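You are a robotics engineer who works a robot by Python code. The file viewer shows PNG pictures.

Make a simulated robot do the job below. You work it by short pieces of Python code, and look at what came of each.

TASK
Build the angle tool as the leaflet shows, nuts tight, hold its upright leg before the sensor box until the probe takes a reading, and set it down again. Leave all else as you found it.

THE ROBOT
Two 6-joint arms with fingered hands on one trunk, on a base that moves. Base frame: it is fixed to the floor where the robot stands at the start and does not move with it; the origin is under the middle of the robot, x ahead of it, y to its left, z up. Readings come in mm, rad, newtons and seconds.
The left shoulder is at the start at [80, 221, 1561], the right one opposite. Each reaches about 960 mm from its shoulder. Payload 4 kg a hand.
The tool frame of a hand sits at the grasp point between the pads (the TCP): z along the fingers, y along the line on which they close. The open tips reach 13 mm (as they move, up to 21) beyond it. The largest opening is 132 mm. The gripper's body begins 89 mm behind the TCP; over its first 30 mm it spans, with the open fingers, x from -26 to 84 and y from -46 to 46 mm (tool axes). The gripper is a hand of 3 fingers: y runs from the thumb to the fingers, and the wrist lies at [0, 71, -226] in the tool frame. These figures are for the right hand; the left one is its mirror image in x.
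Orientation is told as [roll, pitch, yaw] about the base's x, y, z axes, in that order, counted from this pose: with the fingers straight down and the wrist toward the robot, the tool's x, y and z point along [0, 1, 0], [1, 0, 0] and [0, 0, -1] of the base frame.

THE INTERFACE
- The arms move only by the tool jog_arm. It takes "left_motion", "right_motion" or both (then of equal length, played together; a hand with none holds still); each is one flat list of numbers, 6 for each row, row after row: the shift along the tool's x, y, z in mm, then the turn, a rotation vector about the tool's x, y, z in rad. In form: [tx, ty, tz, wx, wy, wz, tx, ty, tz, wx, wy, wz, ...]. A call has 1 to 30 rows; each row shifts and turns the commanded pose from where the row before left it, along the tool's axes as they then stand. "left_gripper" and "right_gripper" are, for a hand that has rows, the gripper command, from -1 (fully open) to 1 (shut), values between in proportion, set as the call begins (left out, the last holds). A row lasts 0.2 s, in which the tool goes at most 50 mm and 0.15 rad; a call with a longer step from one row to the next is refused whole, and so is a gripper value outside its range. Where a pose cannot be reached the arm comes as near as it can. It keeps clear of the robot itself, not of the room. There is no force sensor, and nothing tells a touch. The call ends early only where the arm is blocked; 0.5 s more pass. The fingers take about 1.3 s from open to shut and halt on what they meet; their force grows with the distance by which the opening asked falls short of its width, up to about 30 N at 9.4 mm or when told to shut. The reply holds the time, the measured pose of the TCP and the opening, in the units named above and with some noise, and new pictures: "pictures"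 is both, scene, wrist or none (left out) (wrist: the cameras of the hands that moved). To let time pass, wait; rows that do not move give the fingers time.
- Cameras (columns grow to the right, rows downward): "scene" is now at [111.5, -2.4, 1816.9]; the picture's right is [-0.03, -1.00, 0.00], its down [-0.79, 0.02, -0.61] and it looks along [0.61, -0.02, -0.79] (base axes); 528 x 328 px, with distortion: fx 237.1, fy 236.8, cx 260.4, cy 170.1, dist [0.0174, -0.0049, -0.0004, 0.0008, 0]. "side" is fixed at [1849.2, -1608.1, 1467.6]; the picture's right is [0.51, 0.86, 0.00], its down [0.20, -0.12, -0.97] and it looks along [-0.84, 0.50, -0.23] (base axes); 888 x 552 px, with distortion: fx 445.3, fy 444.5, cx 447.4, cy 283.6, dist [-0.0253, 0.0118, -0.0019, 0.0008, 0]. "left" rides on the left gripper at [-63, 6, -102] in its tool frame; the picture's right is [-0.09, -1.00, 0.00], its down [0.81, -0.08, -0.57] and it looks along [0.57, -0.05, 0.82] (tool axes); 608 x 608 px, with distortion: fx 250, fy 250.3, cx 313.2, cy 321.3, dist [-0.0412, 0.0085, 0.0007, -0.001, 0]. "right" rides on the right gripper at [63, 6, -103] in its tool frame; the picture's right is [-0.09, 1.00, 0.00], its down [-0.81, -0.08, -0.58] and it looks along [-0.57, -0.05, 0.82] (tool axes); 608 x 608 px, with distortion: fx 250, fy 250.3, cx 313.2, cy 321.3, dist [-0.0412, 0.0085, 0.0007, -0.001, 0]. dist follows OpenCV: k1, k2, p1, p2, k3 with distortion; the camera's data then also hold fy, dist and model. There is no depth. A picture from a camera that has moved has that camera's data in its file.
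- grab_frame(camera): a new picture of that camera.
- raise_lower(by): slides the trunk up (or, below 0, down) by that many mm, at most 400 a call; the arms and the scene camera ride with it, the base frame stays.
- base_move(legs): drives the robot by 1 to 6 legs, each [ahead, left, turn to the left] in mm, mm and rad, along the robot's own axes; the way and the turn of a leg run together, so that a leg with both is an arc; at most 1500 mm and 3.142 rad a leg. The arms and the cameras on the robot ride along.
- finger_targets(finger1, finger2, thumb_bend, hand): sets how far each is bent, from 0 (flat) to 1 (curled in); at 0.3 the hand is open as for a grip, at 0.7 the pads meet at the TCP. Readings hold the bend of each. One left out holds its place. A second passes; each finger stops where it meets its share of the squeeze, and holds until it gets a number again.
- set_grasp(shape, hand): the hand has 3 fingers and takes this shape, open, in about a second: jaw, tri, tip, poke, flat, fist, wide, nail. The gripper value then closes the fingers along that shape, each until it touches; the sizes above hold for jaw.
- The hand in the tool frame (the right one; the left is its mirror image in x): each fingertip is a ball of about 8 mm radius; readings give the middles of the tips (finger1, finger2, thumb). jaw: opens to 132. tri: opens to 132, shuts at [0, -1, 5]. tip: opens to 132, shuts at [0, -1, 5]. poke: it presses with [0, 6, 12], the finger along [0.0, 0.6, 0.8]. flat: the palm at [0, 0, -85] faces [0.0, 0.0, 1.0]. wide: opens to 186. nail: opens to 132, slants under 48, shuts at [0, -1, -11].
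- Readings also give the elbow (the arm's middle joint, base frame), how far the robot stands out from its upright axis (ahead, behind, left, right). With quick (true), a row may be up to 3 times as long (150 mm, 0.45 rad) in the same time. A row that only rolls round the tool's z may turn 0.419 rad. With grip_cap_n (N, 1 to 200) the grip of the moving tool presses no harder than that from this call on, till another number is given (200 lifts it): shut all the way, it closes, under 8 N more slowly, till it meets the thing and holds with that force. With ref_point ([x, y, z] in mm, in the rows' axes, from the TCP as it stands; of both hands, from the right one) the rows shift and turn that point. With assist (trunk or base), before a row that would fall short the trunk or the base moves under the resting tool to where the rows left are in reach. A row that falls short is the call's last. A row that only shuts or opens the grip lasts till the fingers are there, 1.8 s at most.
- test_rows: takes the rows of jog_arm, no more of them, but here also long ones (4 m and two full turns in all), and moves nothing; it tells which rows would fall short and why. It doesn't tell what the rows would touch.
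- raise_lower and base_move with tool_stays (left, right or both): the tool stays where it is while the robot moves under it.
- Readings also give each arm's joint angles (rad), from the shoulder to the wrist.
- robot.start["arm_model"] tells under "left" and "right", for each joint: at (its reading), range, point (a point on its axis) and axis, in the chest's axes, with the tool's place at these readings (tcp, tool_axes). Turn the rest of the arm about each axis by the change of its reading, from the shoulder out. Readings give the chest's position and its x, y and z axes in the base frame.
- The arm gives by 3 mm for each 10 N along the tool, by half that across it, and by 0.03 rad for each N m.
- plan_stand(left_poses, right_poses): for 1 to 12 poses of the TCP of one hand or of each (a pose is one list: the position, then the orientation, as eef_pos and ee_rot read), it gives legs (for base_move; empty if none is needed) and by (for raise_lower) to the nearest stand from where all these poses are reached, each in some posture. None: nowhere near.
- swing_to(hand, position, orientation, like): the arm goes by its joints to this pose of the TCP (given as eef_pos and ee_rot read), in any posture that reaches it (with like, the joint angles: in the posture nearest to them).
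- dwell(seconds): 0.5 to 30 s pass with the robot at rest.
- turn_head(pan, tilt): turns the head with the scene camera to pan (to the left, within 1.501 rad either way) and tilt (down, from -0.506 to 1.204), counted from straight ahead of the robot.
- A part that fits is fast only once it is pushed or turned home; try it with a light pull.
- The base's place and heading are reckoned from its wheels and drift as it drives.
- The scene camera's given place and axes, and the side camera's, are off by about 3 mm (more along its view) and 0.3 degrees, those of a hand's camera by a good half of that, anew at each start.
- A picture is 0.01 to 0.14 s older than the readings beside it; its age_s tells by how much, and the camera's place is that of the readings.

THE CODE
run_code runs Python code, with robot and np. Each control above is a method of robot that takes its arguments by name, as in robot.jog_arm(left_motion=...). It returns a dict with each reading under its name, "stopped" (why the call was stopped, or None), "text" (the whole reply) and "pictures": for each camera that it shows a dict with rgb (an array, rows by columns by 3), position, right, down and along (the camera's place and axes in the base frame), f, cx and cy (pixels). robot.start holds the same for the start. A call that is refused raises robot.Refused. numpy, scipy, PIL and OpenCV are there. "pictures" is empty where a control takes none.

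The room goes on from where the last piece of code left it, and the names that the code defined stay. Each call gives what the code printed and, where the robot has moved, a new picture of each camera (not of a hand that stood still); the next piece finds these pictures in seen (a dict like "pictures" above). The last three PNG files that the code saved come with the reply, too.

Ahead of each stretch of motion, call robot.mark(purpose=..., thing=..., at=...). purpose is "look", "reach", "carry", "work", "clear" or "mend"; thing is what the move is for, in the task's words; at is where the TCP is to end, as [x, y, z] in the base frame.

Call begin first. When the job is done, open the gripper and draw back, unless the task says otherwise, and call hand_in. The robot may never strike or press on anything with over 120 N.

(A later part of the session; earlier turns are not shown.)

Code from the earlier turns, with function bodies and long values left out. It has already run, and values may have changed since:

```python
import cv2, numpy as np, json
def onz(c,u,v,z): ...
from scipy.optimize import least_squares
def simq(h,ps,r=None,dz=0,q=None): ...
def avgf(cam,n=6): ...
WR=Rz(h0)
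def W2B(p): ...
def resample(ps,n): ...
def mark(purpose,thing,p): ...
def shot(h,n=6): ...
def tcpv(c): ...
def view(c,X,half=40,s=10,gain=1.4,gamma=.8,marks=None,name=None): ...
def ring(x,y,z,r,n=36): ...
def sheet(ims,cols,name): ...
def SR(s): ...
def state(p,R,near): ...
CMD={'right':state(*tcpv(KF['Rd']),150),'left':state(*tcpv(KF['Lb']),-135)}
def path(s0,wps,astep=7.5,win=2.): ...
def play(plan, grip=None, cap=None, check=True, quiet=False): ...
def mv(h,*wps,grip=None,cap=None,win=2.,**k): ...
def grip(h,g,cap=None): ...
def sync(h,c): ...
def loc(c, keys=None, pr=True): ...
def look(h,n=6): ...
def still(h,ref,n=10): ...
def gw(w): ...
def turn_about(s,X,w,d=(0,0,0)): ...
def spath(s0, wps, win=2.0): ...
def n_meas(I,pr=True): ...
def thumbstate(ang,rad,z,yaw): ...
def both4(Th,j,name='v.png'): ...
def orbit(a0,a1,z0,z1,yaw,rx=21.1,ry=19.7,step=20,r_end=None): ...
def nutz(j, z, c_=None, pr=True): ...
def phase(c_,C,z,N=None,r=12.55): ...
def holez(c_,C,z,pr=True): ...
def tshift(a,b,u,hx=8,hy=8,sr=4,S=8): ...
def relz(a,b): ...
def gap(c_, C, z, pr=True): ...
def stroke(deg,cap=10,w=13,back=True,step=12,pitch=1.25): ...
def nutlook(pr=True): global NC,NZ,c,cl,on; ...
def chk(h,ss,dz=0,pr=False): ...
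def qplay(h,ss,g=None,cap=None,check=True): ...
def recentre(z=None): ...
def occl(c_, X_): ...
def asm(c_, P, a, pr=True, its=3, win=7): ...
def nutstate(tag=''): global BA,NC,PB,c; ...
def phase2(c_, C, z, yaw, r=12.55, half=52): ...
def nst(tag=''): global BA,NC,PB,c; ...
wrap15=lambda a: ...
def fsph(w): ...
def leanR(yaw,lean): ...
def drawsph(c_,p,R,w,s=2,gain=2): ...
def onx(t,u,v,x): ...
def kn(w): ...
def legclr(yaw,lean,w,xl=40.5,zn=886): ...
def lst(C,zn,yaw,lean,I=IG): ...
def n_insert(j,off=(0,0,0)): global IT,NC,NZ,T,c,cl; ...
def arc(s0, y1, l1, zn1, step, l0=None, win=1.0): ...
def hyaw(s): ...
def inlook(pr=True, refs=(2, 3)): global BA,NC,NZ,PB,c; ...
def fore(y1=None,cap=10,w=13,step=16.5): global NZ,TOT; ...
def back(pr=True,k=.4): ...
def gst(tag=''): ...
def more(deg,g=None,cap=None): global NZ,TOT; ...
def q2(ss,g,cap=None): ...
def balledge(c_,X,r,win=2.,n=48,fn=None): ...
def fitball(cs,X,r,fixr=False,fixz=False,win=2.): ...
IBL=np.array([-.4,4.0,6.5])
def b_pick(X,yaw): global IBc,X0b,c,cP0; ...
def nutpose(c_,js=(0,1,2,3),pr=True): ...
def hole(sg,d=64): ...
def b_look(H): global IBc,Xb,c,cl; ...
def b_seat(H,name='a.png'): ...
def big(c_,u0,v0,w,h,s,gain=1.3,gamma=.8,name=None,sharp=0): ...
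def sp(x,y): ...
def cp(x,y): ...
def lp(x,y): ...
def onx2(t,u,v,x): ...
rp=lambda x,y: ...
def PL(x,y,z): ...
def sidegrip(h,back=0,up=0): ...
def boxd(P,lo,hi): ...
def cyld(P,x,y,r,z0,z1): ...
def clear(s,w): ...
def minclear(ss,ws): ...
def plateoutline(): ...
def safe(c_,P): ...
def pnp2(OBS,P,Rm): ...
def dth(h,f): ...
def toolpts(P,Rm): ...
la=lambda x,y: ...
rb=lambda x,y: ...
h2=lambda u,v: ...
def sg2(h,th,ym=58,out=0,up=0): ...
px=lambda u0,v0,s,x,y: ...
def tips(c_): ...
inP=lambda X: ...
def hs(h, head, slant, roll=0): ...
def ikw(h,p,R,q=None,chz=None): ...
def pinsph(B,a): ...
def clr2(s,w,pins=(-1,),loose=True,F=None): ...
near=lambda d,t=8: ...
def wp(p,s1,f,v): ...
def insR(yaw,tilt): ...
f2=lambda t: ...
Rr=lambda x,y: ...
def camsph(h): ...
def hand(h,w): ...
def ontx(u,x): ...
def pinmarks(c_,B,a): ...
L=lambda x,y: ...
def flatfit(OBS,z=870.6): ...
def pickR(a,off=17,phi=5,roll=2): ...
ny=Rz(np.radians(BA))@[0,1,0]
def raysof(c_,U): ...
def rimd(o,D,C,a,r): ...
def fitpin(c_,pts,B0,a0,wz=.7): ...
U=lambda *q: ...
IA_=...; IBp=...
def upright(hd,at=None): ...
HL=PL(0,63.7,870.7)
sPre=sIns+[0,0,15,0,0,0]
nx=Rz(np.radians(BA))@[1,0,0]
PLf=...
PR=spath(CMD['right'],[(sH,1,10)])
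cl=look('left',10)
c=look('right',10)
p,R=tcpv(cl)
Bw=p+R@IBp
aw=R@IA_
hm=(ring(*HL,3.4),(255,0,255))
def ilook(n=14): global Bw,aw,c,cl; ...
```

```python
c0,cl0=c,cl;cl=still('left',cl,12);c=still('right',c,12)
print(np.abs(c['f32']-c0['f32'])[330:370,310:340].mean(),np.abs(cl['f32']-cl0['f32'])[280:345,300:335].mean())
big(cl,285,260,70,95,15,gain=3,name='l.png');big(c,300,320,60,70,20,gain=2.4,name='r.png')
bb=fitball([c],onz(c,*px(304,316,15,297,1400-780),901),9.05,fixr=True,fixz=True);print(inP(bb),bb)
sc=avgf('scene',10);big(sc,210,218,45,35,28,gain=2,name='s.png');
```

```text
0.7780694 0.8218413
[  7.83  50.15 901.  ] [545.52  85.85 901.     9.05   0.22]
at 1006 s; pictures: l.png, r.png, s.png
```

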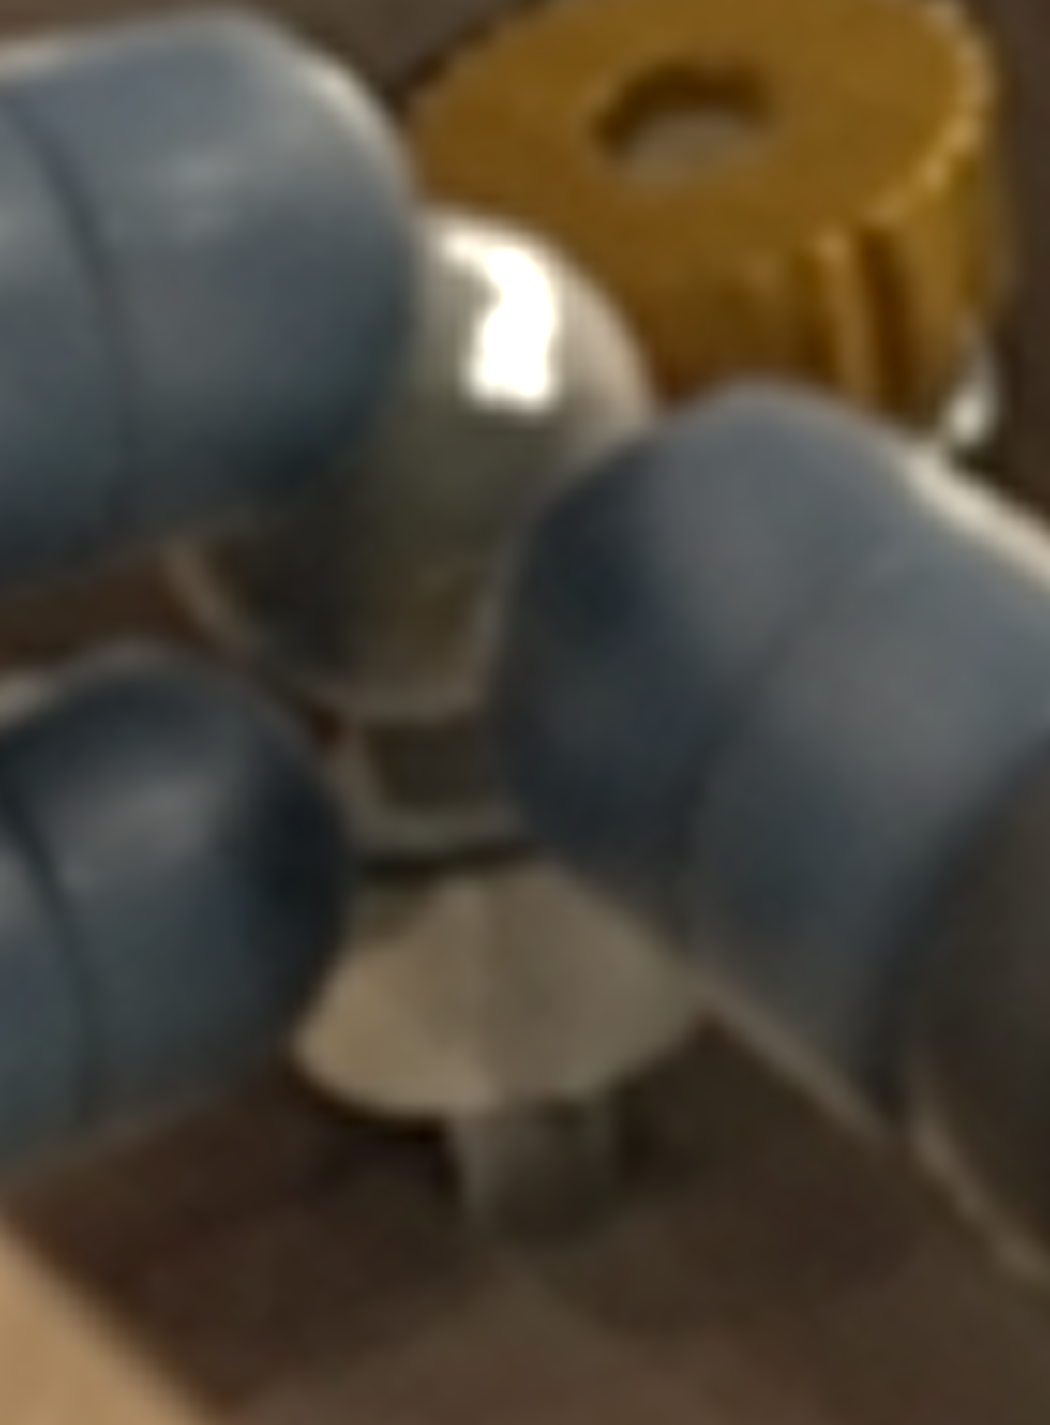

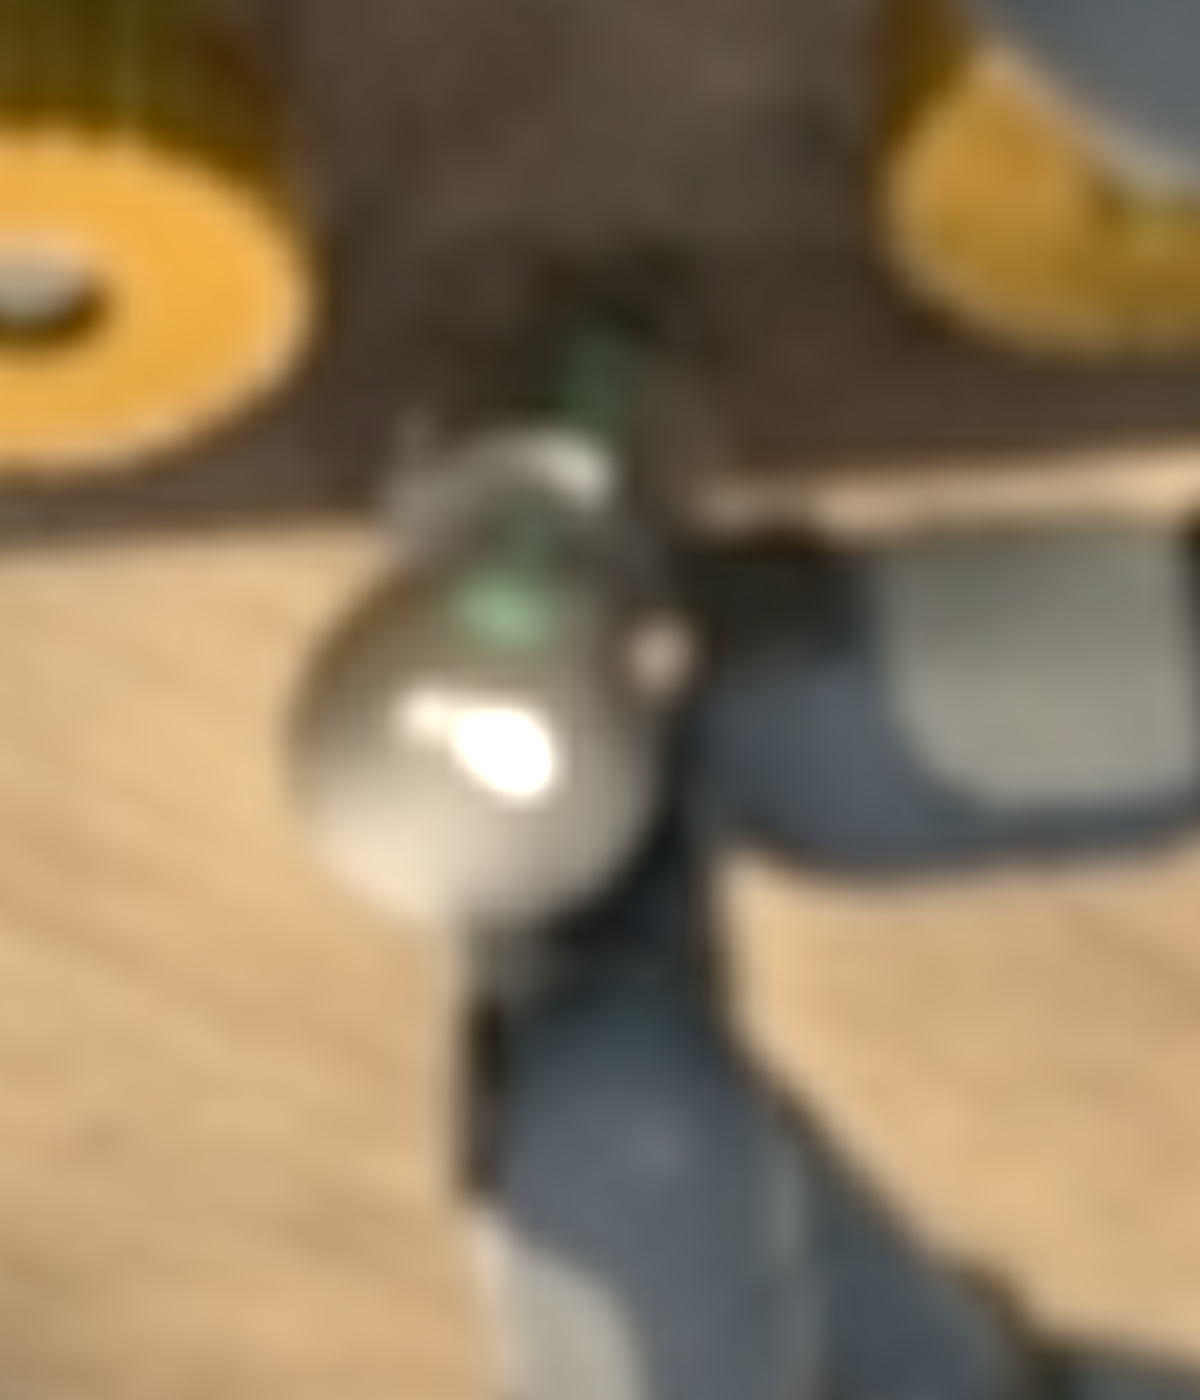

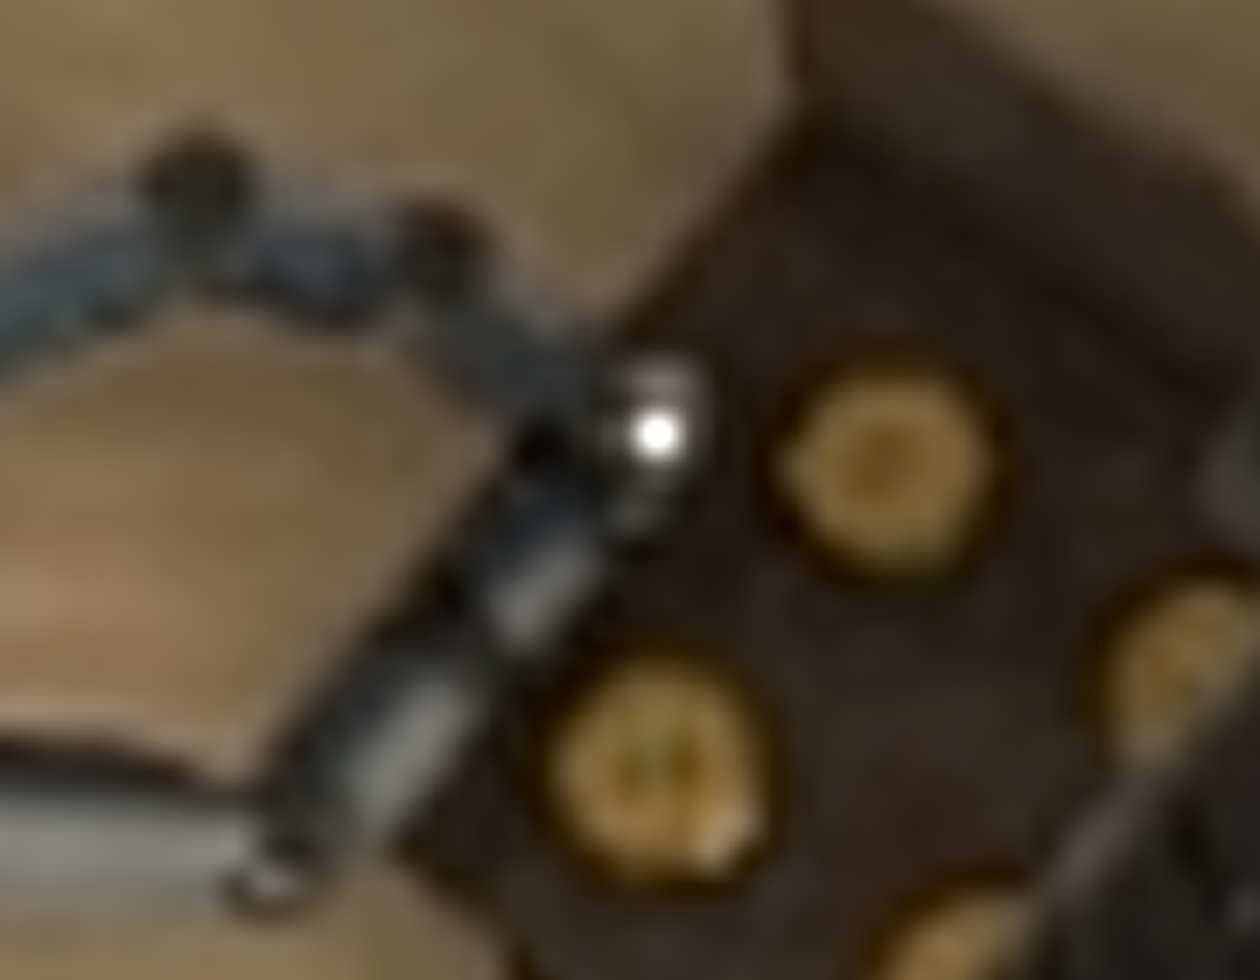

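```python
EL=raysof(cl,[px(285,260,15,*u) for u in((440,205),(540,232),(620,310),(655,400),(170,560),(230,650),(310,705),(400,722))])
ER=raysof(c,[px(300,320,20,*u) for u in((285,740),(310,650),(370,575),(305,840),(370,910),(460,935),(600,895),(655,790))])
s=least_squares(lambda X:np.r_[np.linalg.norm(np.cross(EL,X-cl['position']),axis=1)-9.2,np.linalg.norm(np.cross(ER,X-c['position']),axis=1)-9.1],bb[:3]);BT=s.x;print(inP(BT),s.fun.round(1));v=BT-HL;print('lean',np.degrees(np.arctan2(np.linalg.norm(v[:2]),v[2])),np.linalg.norm(v))
sync('left',cl);sync('right',c)
sLv=CMD['left']-np.r_[SR(CMD['left'])[:,2]*52,0,0,0]-[0,0,5,0,0,0]
PLf=path(CMD['left'],[dict(p=CMD['left']-np.r_[SR(CMD['left'])[:,2]*12,0,0,0],v=8),dict(p=sLv,v=16)]);print([round(q[5],2) for q,e in simq('left',[(W2B(s[:3]),WR@SR(s)) for s in PLf])],chk('left',PLf))
for yaw in(110,120,130):
    for ln in(0,8,15):
        R=leanR(yaw,ln);s1=state(BT-R@IBL,R,130);s2=state(HL+[0,0,22.6]-R@IBL,R,130)
        print(yaw,ln,ikw('right',s1[:3]+[0,0,25],R)[0][5],f2(ikw('right',s2[:3],R)),near(clr2(s1,24,loose=False,F=hand('right',24)),12),near(clr2(s2,24,loose=False,F=hand('right',24)),12))
```

```text
[  8.66  56.8  897.68] [-0.1  0.1  0.1 -0.1 -0.1 -0.   0.1  0.  -0.1 -0.1  0.4  0.1  0.2 -0.   0.3  0. ]
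lean 22.30593329974827 29.161112475528384
[np.float64(-1.94), np.float64(-1.96), np.float64(-1.98), np.float64(-2.0), np.float64(-2.01), np.float64(-2.01)] 3.3053665058616715
110 0 -1.84 [-0.8   0.46  0.    0.99 -0.63 -1.77 -1.14] 0 {'leg': 2.4, 'nut': -1.0} {'leg': 10.1, 'nut': 2.3}
110 8 -1.79 [-0.83  0.37  0.    1.14 -0.68 -1.72 -1.07] 0 {'leg': 5.9, 'nut': -1.0} {'nut': 2.1}
110 15 -1.74 [-0.86  0.29  0.    1.23 -0.72 -1.68 -0.99] 0 {'leg': 8.9, 'nut': -1.0} {'plate': 11.0, 'nut': 1.7}
120 0 -1.75 [-0.81  0.42  0.    1.06 -0.67 -1.68 -1.29] 0 {'leg': -0.2, 'nut': 1.2} {'leg': 6.6, 'nut': 5.3}
120 8 -1.69 [-0.83  0.32  0.    1.2  -0.7  -1.63 -1.22] 0 {'leg': 2.3, 'nut': 1.2} {'leg': 9.2, 'nut': 4.9}
120 15 -1.62 [-0.85  0.25  0.    1.29 -0.74 -1.57 -1.14] 0 {'leg': 4.0, 'nut': 1.3} {'plate': 11.0, 'leg': 11.6, 'nut': 4.4}
130 0 -1.66 [-0.82  0.39  0.    1.12 -0.69 -1.59 -1.44] 0 {'leg': -2.9, 'nut': 4.4} {'leg': 4.9, 'nut': 8.3}
130 8 -1.58 [-0.82  0.29  0.    1.26 -0.71 -1.52 -1.37] 0 {'leg': -1.5, 'nut': 4.4} {'leg': 6.4, 'nut': 8.3}
130 15 -1.5 [-0.83  0.21  0.    1.35 -0.73 -1.45 -1.29] 0 {'leg': -0.3, 'nut': 4.4} {'plate': 11.0, 'leg': 7.8, 'nut': 7.8}
at 1006 s; pictures: none, as the robot has not moved
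```

```python
s0=CMD['left'];zl=SR(s0)[:,2];sLv=turn_about(s0,s0[:3],[0,0,np.radians(10)],-zl*50-[0,0,3])
PLf=spath(s0,[wp(s0[:3]-zl*12,sLv,0,7),(sLv,1,14)])
for yaw in(170,180,190):
    R=leanR(yaw,0);s1=state(BT-R@IBL,R,170);print(yaw,f2(ikw('right',s1[:3],R)),near(clr2(s1,24,loose=False,F=hand('right',24)),14),near(clr2(state(HL+[0,0,22.6]-R@IBL,R,170),22,loose=False,F=hand('right',22)),14))
RG=leanR(180,0);sG1=state(BT-RG@IBL,RG,170);sPre=sG1+[0,0,24,0,0,0];s0=CMD['right']
PR=spath(s0,[wp((s0[:3]+sPre[:3])/2+[-14,0,10],sPre,.55,16),(sPre,1,12)])
n=max(len(PLf),len(PR));PLf=PLf+[PLf[-1]]*(n-len(PLf));print(n,chk('left',PLf),chk('right',PR))
def hh(sl,wl,sr,wr):
    A_,B_=hand('left',wl),hand('right',wr);P1=sl[:3]+A_[:,:3]@SR(sl).T;P2=sr[:3]+B_[:,:3]@SR(sr).T
    return round(float((np.linalg.norm(P1[:,None]-P2[None],axis=2)-A_[:,3,None]-B_[None,:,3]).min()),1)
print([(hh(a_,8,b_,26),near(clr2(b_,26,loose=False,F=hand('right',26)),10)) for a_,b_ in zip(PLf,PR)],hh(PLf[-1],30,sG1,24))
```

```text
170 [-0.77  0.23  0.    1.35 -0.59 -1.2  -2.08] 0 {'leg': 0.4, 'nut': 7.6} {'plate': 13.1, 'leg': 7.6, 'nut': 3.4}
180 [-0.76  0.21  0.    1.39 -0.51 -1.1  -2.27] 0 {'leg': 5.3, 'nut': 7.0} {'plate': 13.1, 'nut': 4.3}
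190 [-0.74  0.19  0.    1.41 -0.41 -1.02 -2.47] 0 {'nut': 3.9} {'plate': 13.1, 'nut': 6.3}
12 0.03315159457818961 0.023419569789621432
[(93.0, {}), (86.8, {}), (79.6, {}), (74.2, {}), (70.7, {}), (66.8, {}), (60.0, {}), (51.4, {}), (43.4, {}), (36.2, {}), (31.6, {}), (30.2, {})] 23.1
at 1006 s; pictures: none, as the robot has not moved
```

```python
RG=leanR(182,0);sG1=state(BT-RG@IBL,RG,170);sPre=sG1+[0,0,24,0,0,0];s0=CMD['right']
PR=spath(s0,[wp((s0[:3]+sPre[:3])/2+[-14,0,10],sPre,.55,16),(sPre,1,12)])
mark('mend','ball pin',sG1[:3])
play({'left':resample(PLf,len(PLf)),'right':PR},{'right':gw(25)})
c=look('right',10);cl=look('left',10)
av=(HL-BT)/np.linalg.norm(HL-BT)
sheet([view(c_,BT+av*10,half=36,s=11,gain=2.4,marks=pinmarks(c_,BT,av)+[(ring(*HL,3.4),(255,0,255))]) for c_ in(c,cl)],2,'l.png')
```

```text
left t 1009.1 cmd [531.76 154.21 904.44 -12.98 -79.75 -24.15] read-cmd [ 2.   -1.01  0.96 -0.25  0.01 -0.15] w 5.2 tips [[-11.5, 9.8, 5.4], [11.8, 10.8, 4.6], [-0.1, -12.1, 3.7]]
right t 1009.1 cmd [554.16  90.45 928.18 182.    -0.     0.  ] read-cmd [ 2.43  1.82 -0.78  0.26  0.01 -0.34] w 25.1 tips [[12.0, 21.4, 4.7], [-11.8, 21.0, 4.7], [0.5, -22.5, 3.9]]
loc n 218 err [0.04 0.15] sd [0.11 0.14 0.09 0.51 0.36 0.26]
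vis right [555.11  91.2  928.65] [   0.09    0.47 -177.75] d [-0.72 -0.37 -0.51  0.41 -0.29  1.11]
loc n 172 err [0.06 0.13] sd [0.15 0.19 0.12 1.16 0.77 0.38]
vis left [530.9  152.76 904.02] [-80.2  -17.26  21.74] d [-3.01 -0.75 -1.91  2.   -0.56  1.06]
at 1009 s; pictures: scene, right, left, side, l.png
```

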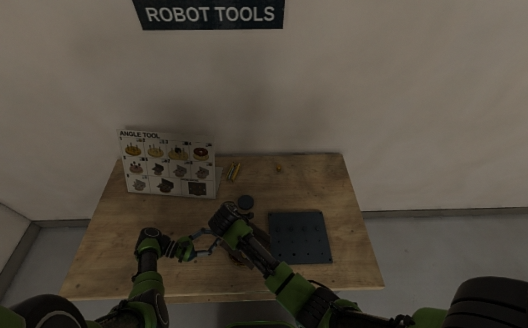

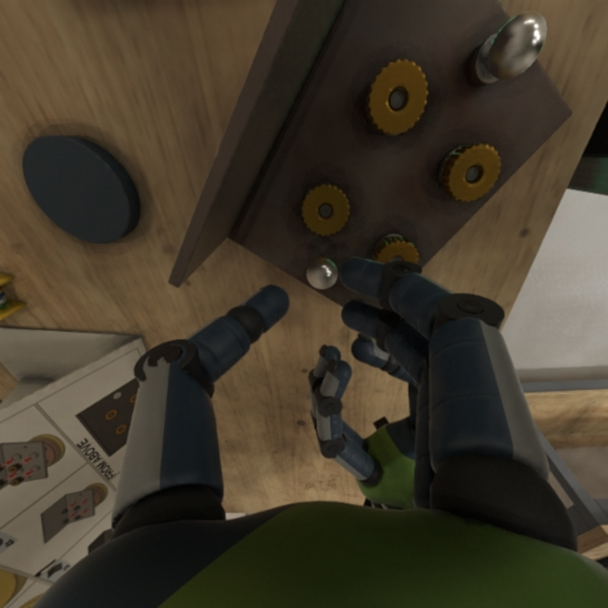

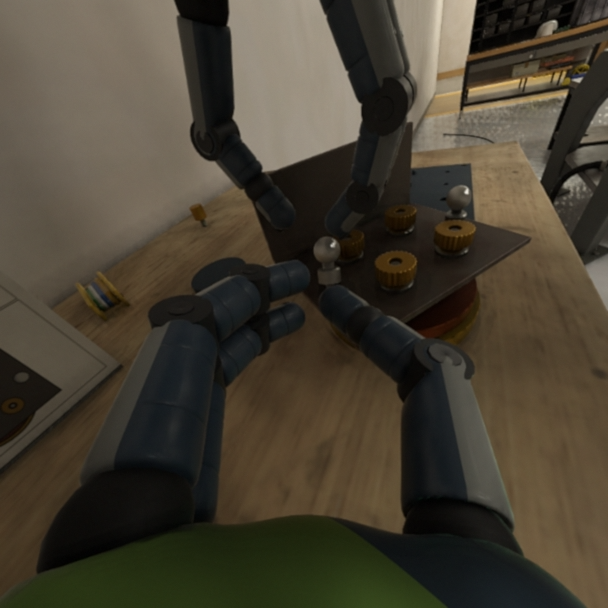

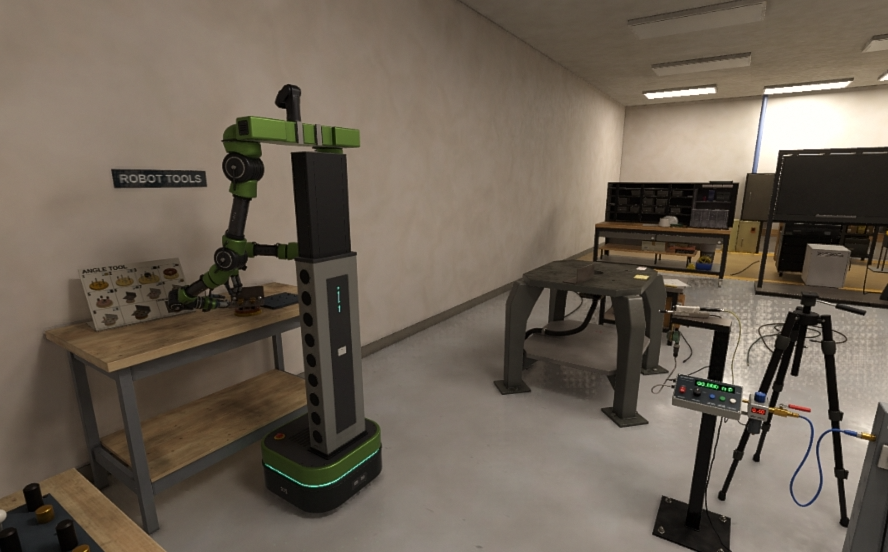

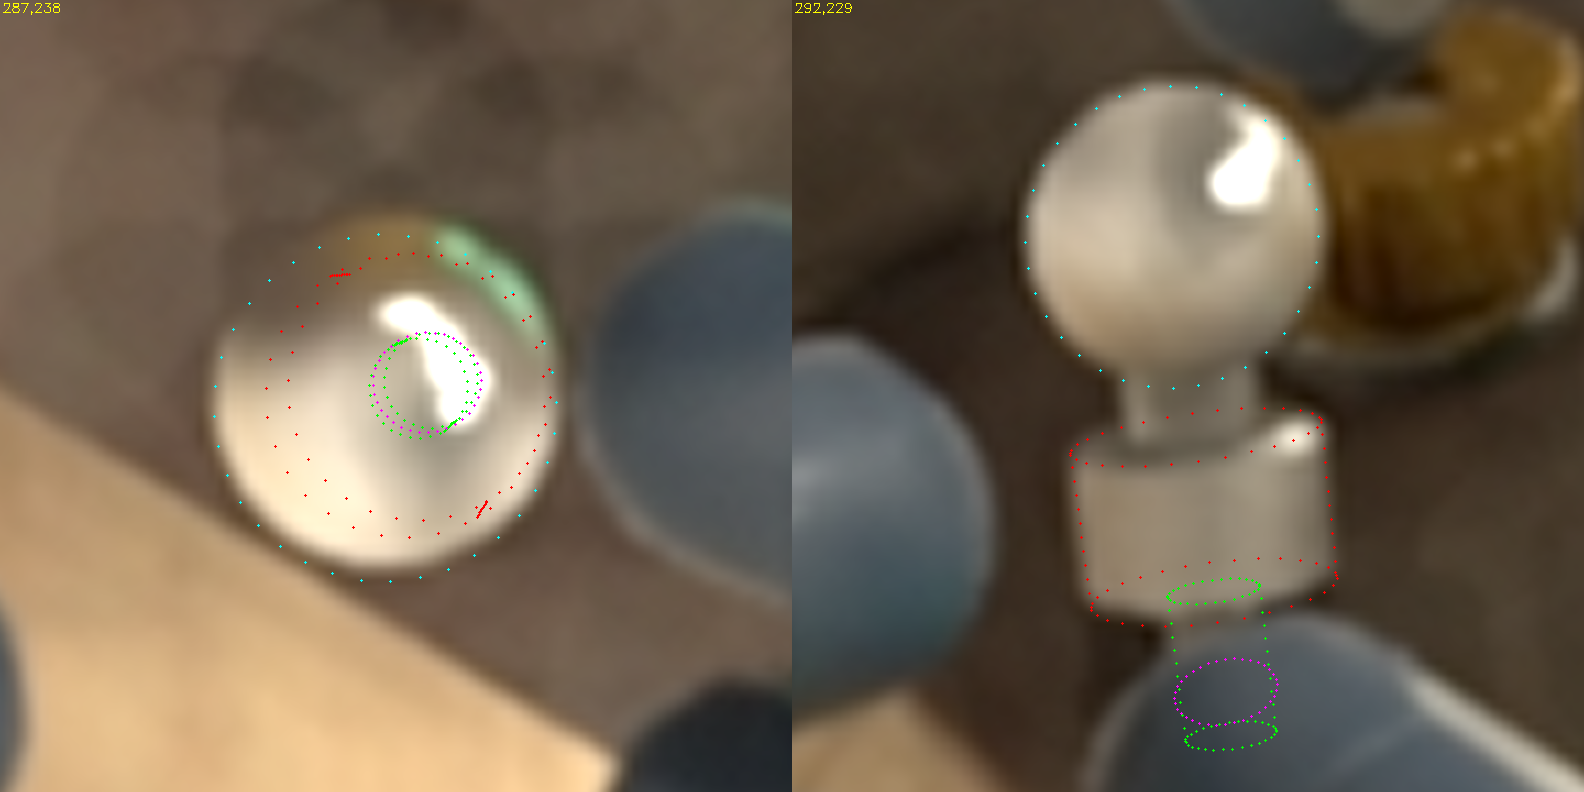

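```python
b=fitball([c,cl],BT,9.05,fixr=True);BT=b[:3].copy();print(inP(BT),b[3:])
P_,A_=nutpose(c,js=(0,1,3));PB=np.r_[P_[:2],870.7];BA=A_;HL=PL(0,63.7,870.7);print(HL)
sync('right',c);sG1=state(np.r_[BT[:2],897.3]-RG@IBL,RG,170)
mv('right',dict(p=sG1+[0,0,8,0,0,0],v=9),dict(p=sG1,v=4))
c=look('right',6);p,R=tcpv(c);b=fitball([c],BT,9.05,fixr=True,fixz=True);print('ball in hand',R.T@(b[:3]-p));sync('right',c)
grip('right',gw(14),3)
sG2=state(np.r_[HL[:2],896.8]-RG@IBL,RG,170)
mv('right',dict(p=sG2,v=2.5))
c=look('right',8);cl=still('left',cl,8);p,R=tcpv(c);print(p-sG2[:3])
dn=np.array([0,0,-1.]);BS=HL+[0,0,22.6]
sheet([view(c_,BS+dn*10,half=36,s=11,gain=2.4,marks=pinmarks(c_,BS,dn)[:2]) for c_ in(c,cl)],2,'l.png')
```

```text
[  9.02  56.19 897.61] [9.26 0.14]
plate from nuts [509.4   50.13 -36.19] res [ 0.2  0.1  0.  -0.2 -0.2  0. ]
[547.01 101.54 870.7 ]
right t 1010.7 cmd [554.09  89.74 903.8  182.    -0.     0.  ] read-cmd [-0.56 -0.59 -0.7   0.32 -0.07  0.23] w 25.1 tips [[12.0, 21.4, 4.7], [-11.8, 21.0, 4.7], [0.5, -22.5, 3.9]]
loc n 152 err [0.04 0.19] sd [0.13 0.18 0.12 0.67 0.43 0.4 ]
vis right [553.    89.84 903.69] [   0.09   -0.1  -177.74] d [ 0.5   0.25 -0.6   0.21  0.23  0.14]
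ball in hand [0.15 3.03 6.09]
right t 1011.7 cmd [553.    89.84 903.69 182.26  -0.09   0.1 ] read-cmd [ 0.53 -0.69 -0.49  0.05  0.03  0.02] w 14.2 tips [[11.1, 14.8, 4.5], [-12.2, 14.3, 4.8], [-0.9, -17.0, 3.6]]
right t 1013.5 cmd [551.02 101.28 903.3  182.    -0.     0.  ] read-cmd [ 1.57 -1.28  0.6  -0.2   0.22  0.18] w 13.6 tips [[11.6, 16.1, 4.3], [-12.2, 14.3, 4.8], [0.3, -16.3, 4.7]]
loc n 170 err [0.05 0.15] sd [0.14 0.13 0.09 0.52 0.43 0.35]
vis right [551.78 101.13 904.18] [  -0.2    -0.13 -178.11] d [ 0.1  -0.03  0.21  2.29 -0.71  0.5 ]
[ 0.76 -0.15  0.88]
at 1014 s; pictures: scene, right, side, l.png
```

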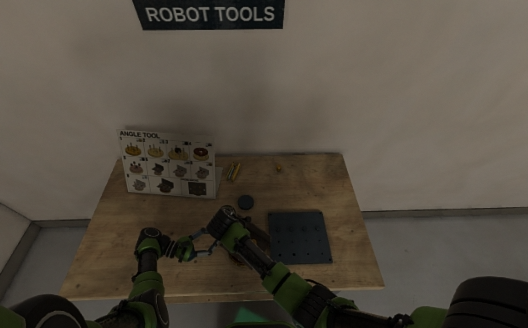

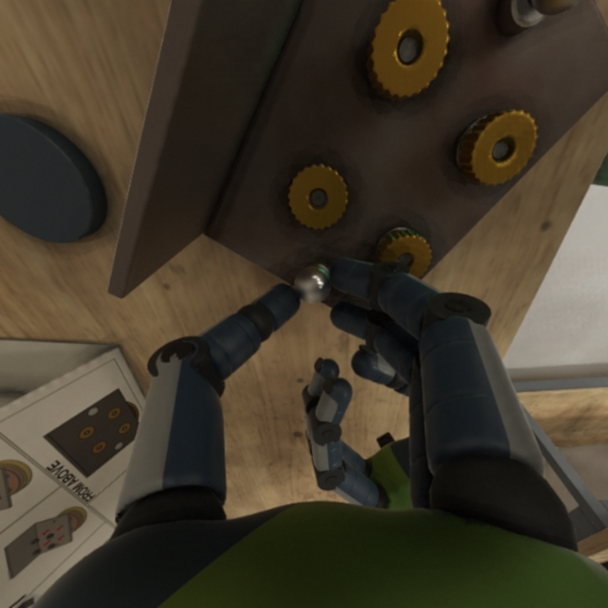

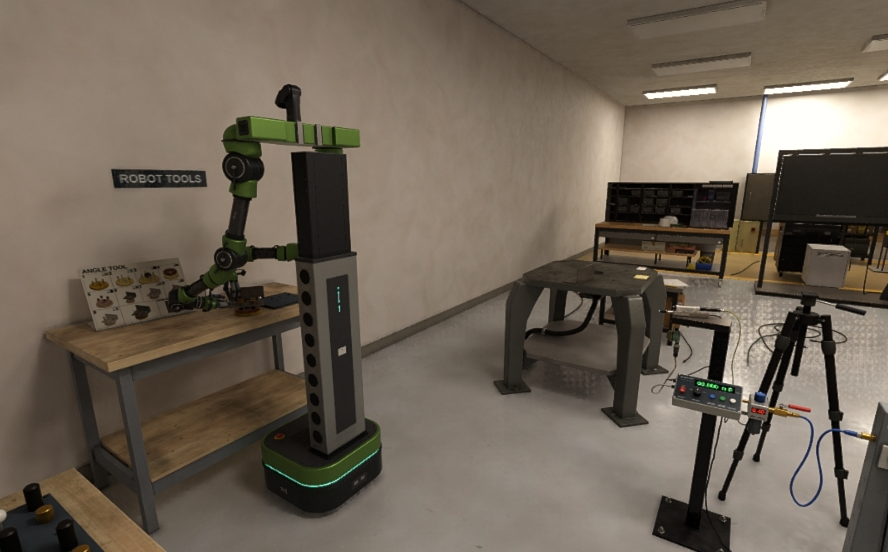

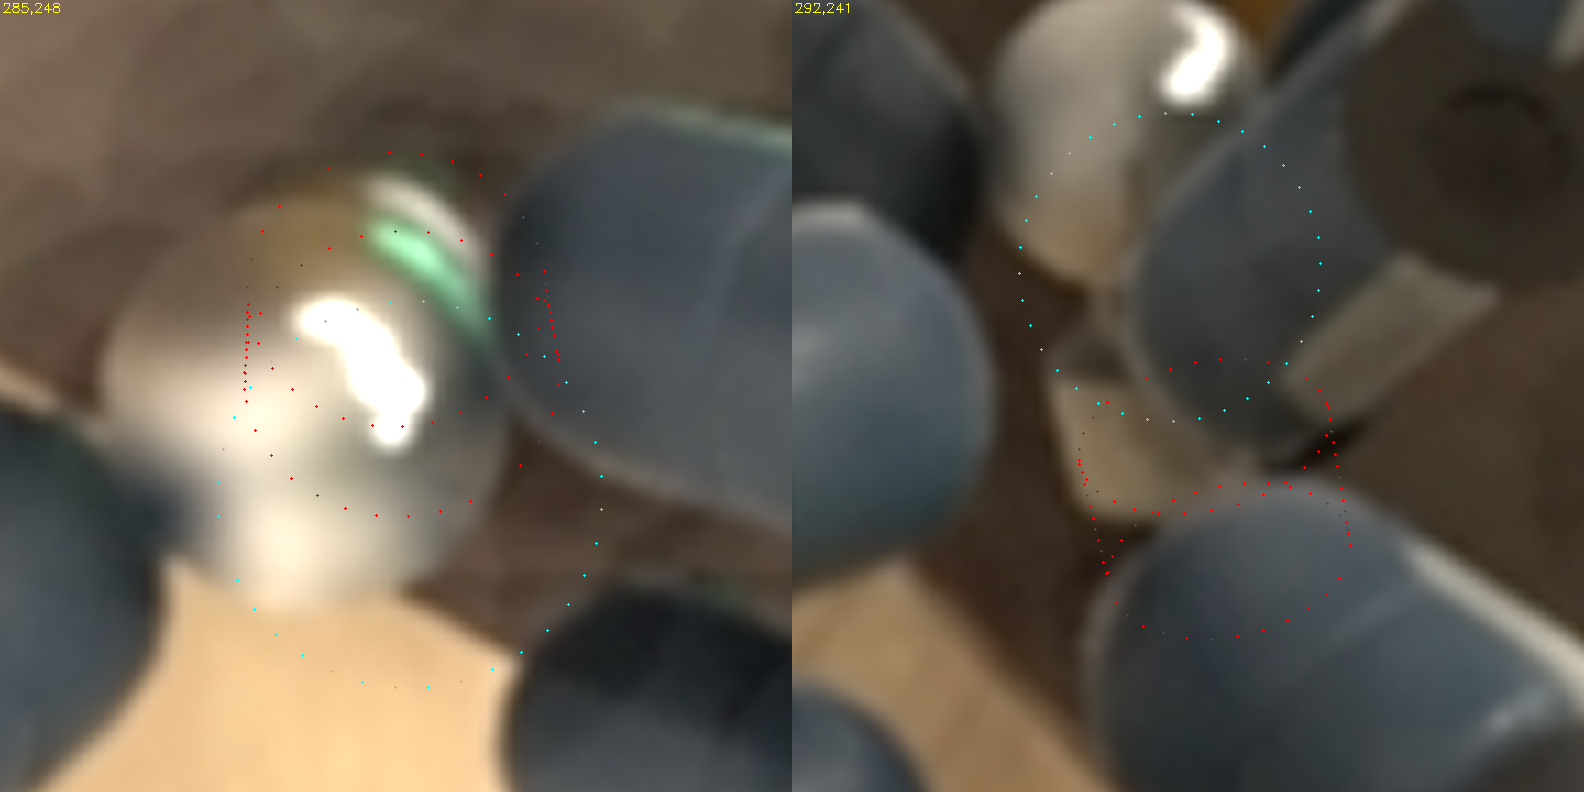

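```python
ER=raysof(c,[px(285,248,11,*u) for u in((103,370),(140,275),(230,205),(310,185),(505,420),(480,520),(410,592),(290,612))])
EL=raysof(cl,[px(292,241,11,u-792,v) for u,v in((990,130),(1010,55),(1070,5),(1235,30),(1262,85),(1010,215),(1060,268),(1110,288))])
s=least_squares(lambda X:np.r_[np.linalg.norm(np.cross(EL,X-cl['position']),axis=1)-9.2,np.linalg.norm(np.cross(ER,X-c['position']),axis=1)-9.2],BT);BT=s.x;print(inP(BT),s.fun.round(1));v=BT-HL;print('lean',np.degrees(np.arctan2(np.linalg.norm(v[:2]),v[2])),np.linalg.norm(v),'in hand',R.T@(BT-p))
print(nutpose(c,js=(0,1,3)))
av=-v/np.linalg.norm(v)
sheet([view(c_,BT+av*10,half=36,s=11,gain=2.4,marks=pinmarks(c_,BT,av)[:2]) for c_ in(c,cl)],2,'l.png')
```

```text
[  7.79  60.4  897.38] [-0.4 -0.1 -0.3 -0.3 -0.7 -0.4 -0.4 -0.3 -0.   0.   0.   0.2 -0.4  0.1  0.4  0.1]
lean 17.59720366376337 27.994509038360594 in hand [6.86 0.64 6.78]
plate from nuts [509.43  50.11 -36.19] res [ 0.2  0.1  0.  -0.2 -0.2  0. ]
(array([509.43,  50.11, 871.3 ]), np.float64(-36.19268404421053))
at 1014 s; pictures: l.png
```

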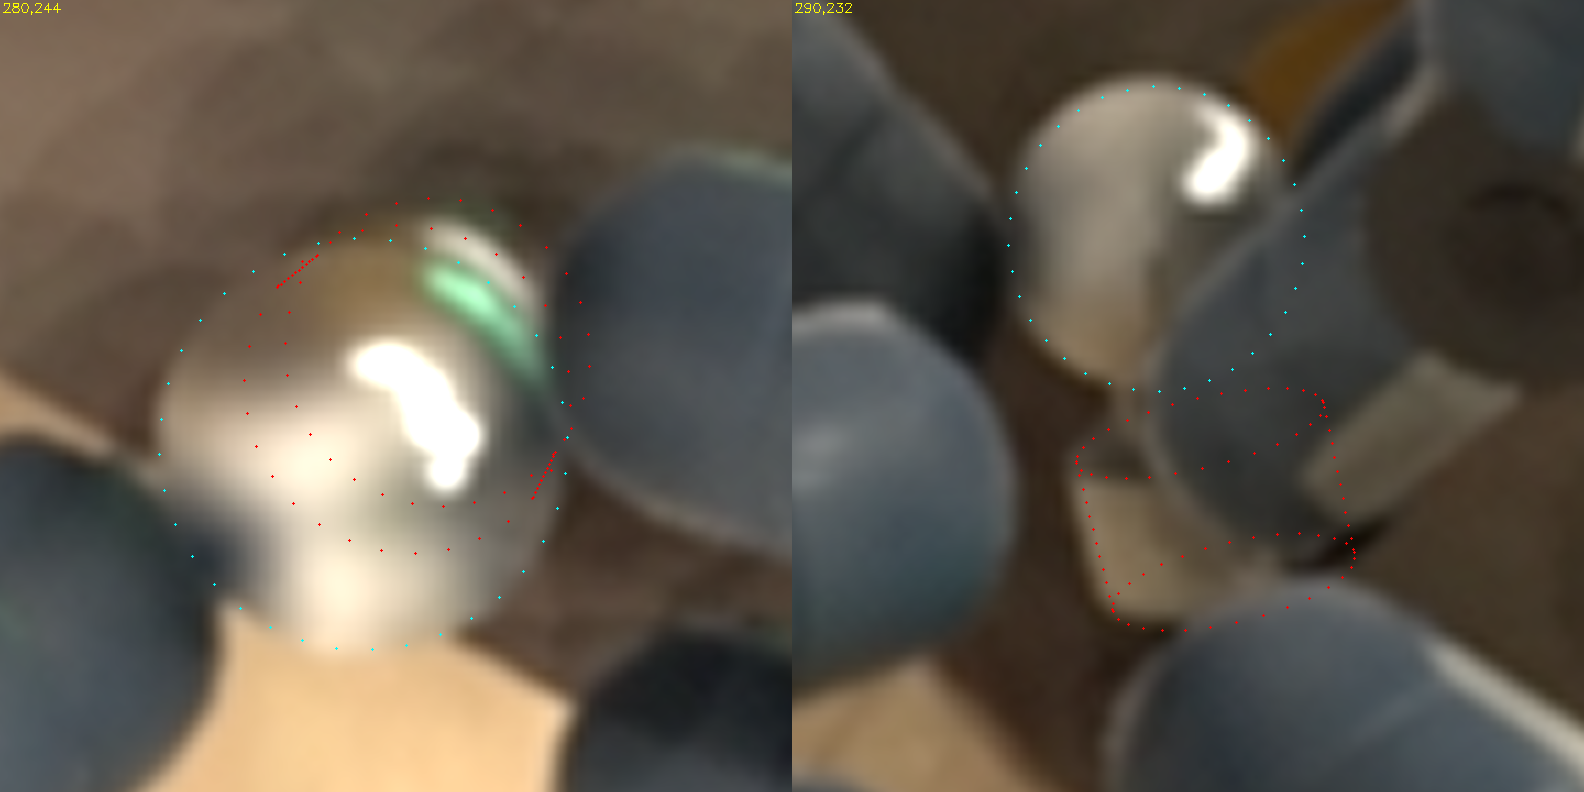

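```python
sync('right',c);sG1=state(np.r_[BT[:2],897.2]-RG@IBL,RG,170)
mv('right',dict(p=sG1,v=3.5),grip=gw(18),win=1.)
grip('right',gw(6),4)
c=look('right',4);p,R=tcpv(c);b=fitball([c],BT,9.05,fixr=True,fixz=True);I_=R.T@(b[:3]-p);print('ball in hand',I_)
if np.linalg.norm((I_-IBL)[:2])<2:
    d=np.r_[HL[:2]-b[:2],0];mv('right',dict(d=d*.6+[0,0,.6],v=2),dict(d=d*.4,v=2),win=1.)
    c=look('right',6);cl=still('left',cl,6);p,R=tcpv(c);print(inP(p+R@I_))
sheet([view(c_,BS+dn*10,half=36,s=11,gain=2.4,marks=pinmarks(c_,p+R@I_,dn)[:2]) for c_ in(c,cl)],2,'l.png')
```

```text
right t 1015.1 cmd [555.36  94.02 903.7  182.    -0.     0.  ] read-cmd [-1.4   0.13 -2.4  -0.2   0.22  0.18] w 17.7 tips [[11.6, 16.9, 5.1], [-11.7, 17.3, 4.6], [-0.1, -18.5, 4.3]]
right t 1016.2 cmd [555.36  94.02 903.7  182.    -0.     0.  ] read-cmd [ 1.89  0.73  1.4  -0.14  0.29 -0.05] w 8.1 tips [[12.6, 8.5, 3.8], [-11.4, 10.5, 5.1], [0.5, -10.3, 3.2]]
loc n 168 err [0.04 0.17] sd [0.12 0.14 0.09 0.53 0.38 0.32]
vis right [556.24  95.21 904.86] [  -0.32    0.09 -178.15] d [ 0.71 -0.12 -0.5  -0.04  0.41  0.95]
ball in hand [1.34 7.16 7.46]
at 1016 s; pictures: scene, right, side, l.png
```

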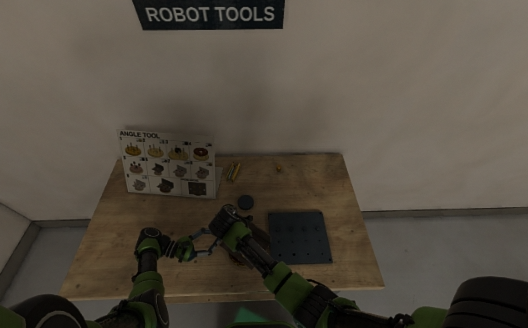

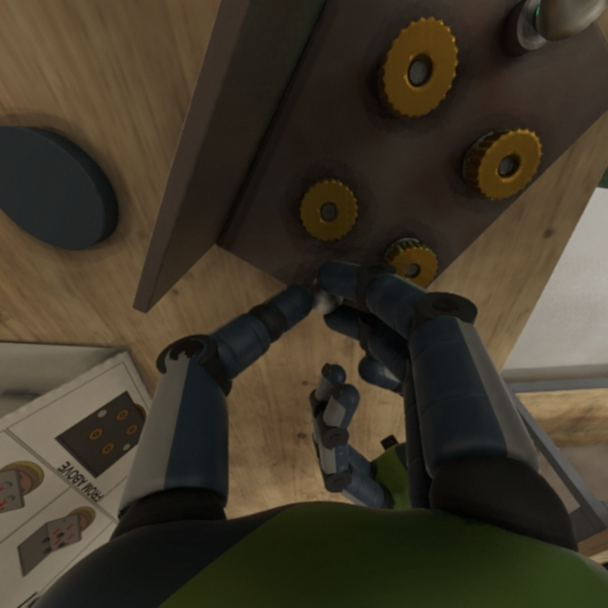

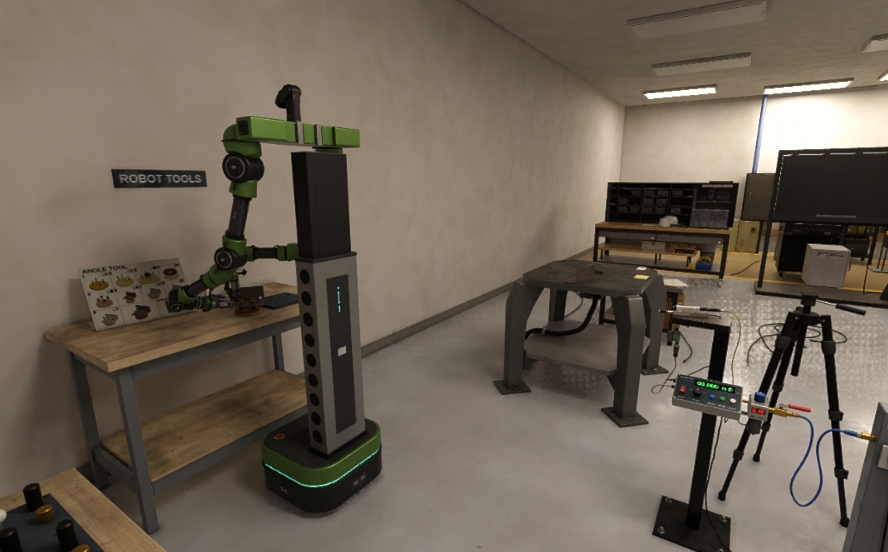

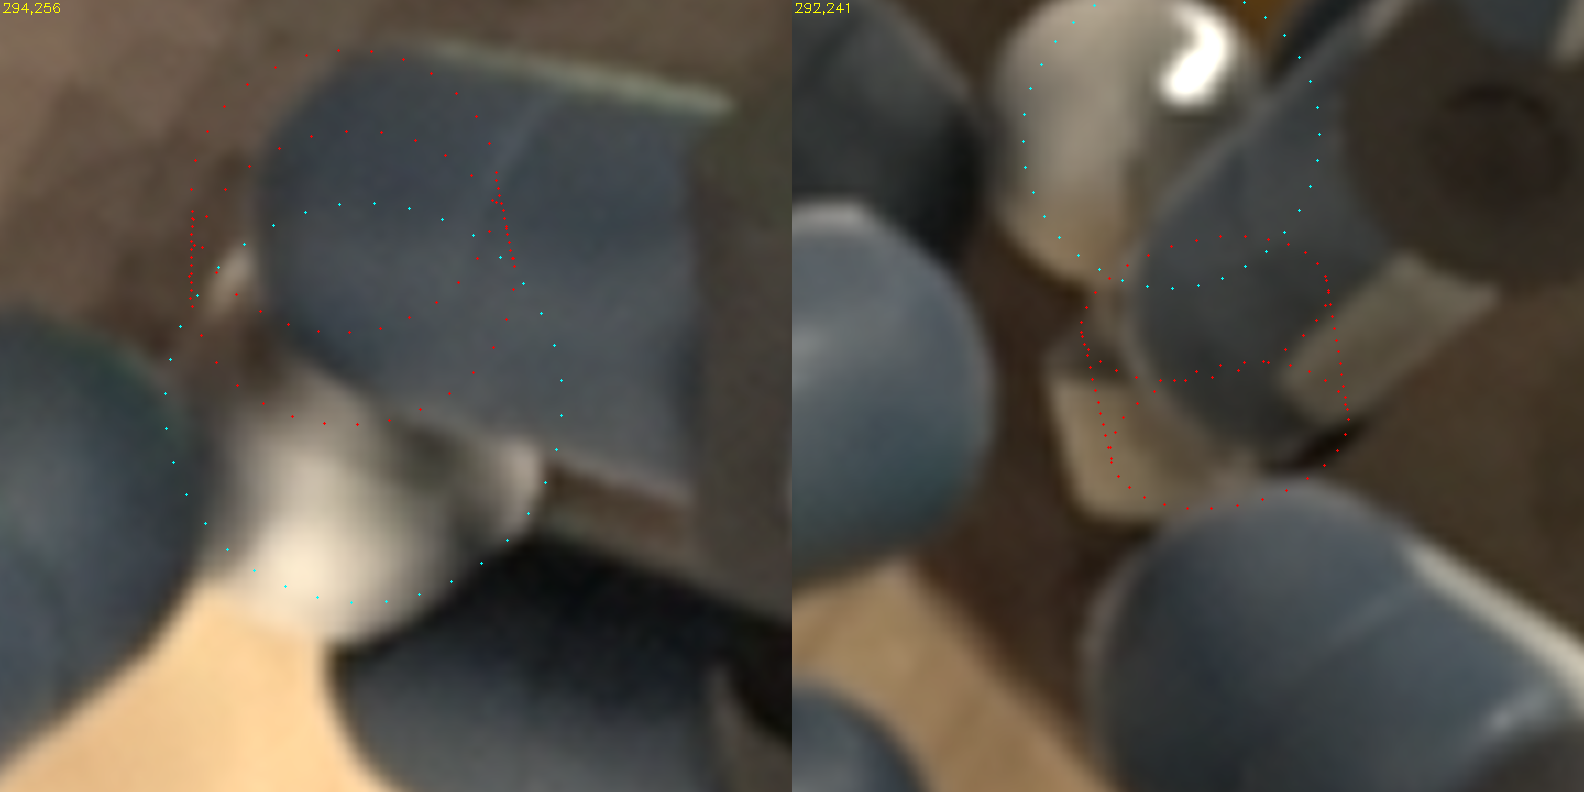

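```python
c=look('right',8);cl=still('left',cl,8);p,R=tcpv(c)
sheet([view(c_,BS+dn*8,half=36,s=11,gain=2.4,marks=pinmarks(c_,BS,dn)[:2]) for c_ in(c,cl)],2,'l.png')
```

```text
loc n 167 err [0.05 0.17] sd [0.12 0.14 0.09 0.54 0.38 0.32]
vis right [556.24  95.22 904.87] [  -0.32    0.09 -178.15] d [ 0.7  -0.11 -0.49 -0.1   0.39  0.92]
at 1016 s; pictures: l.png
```

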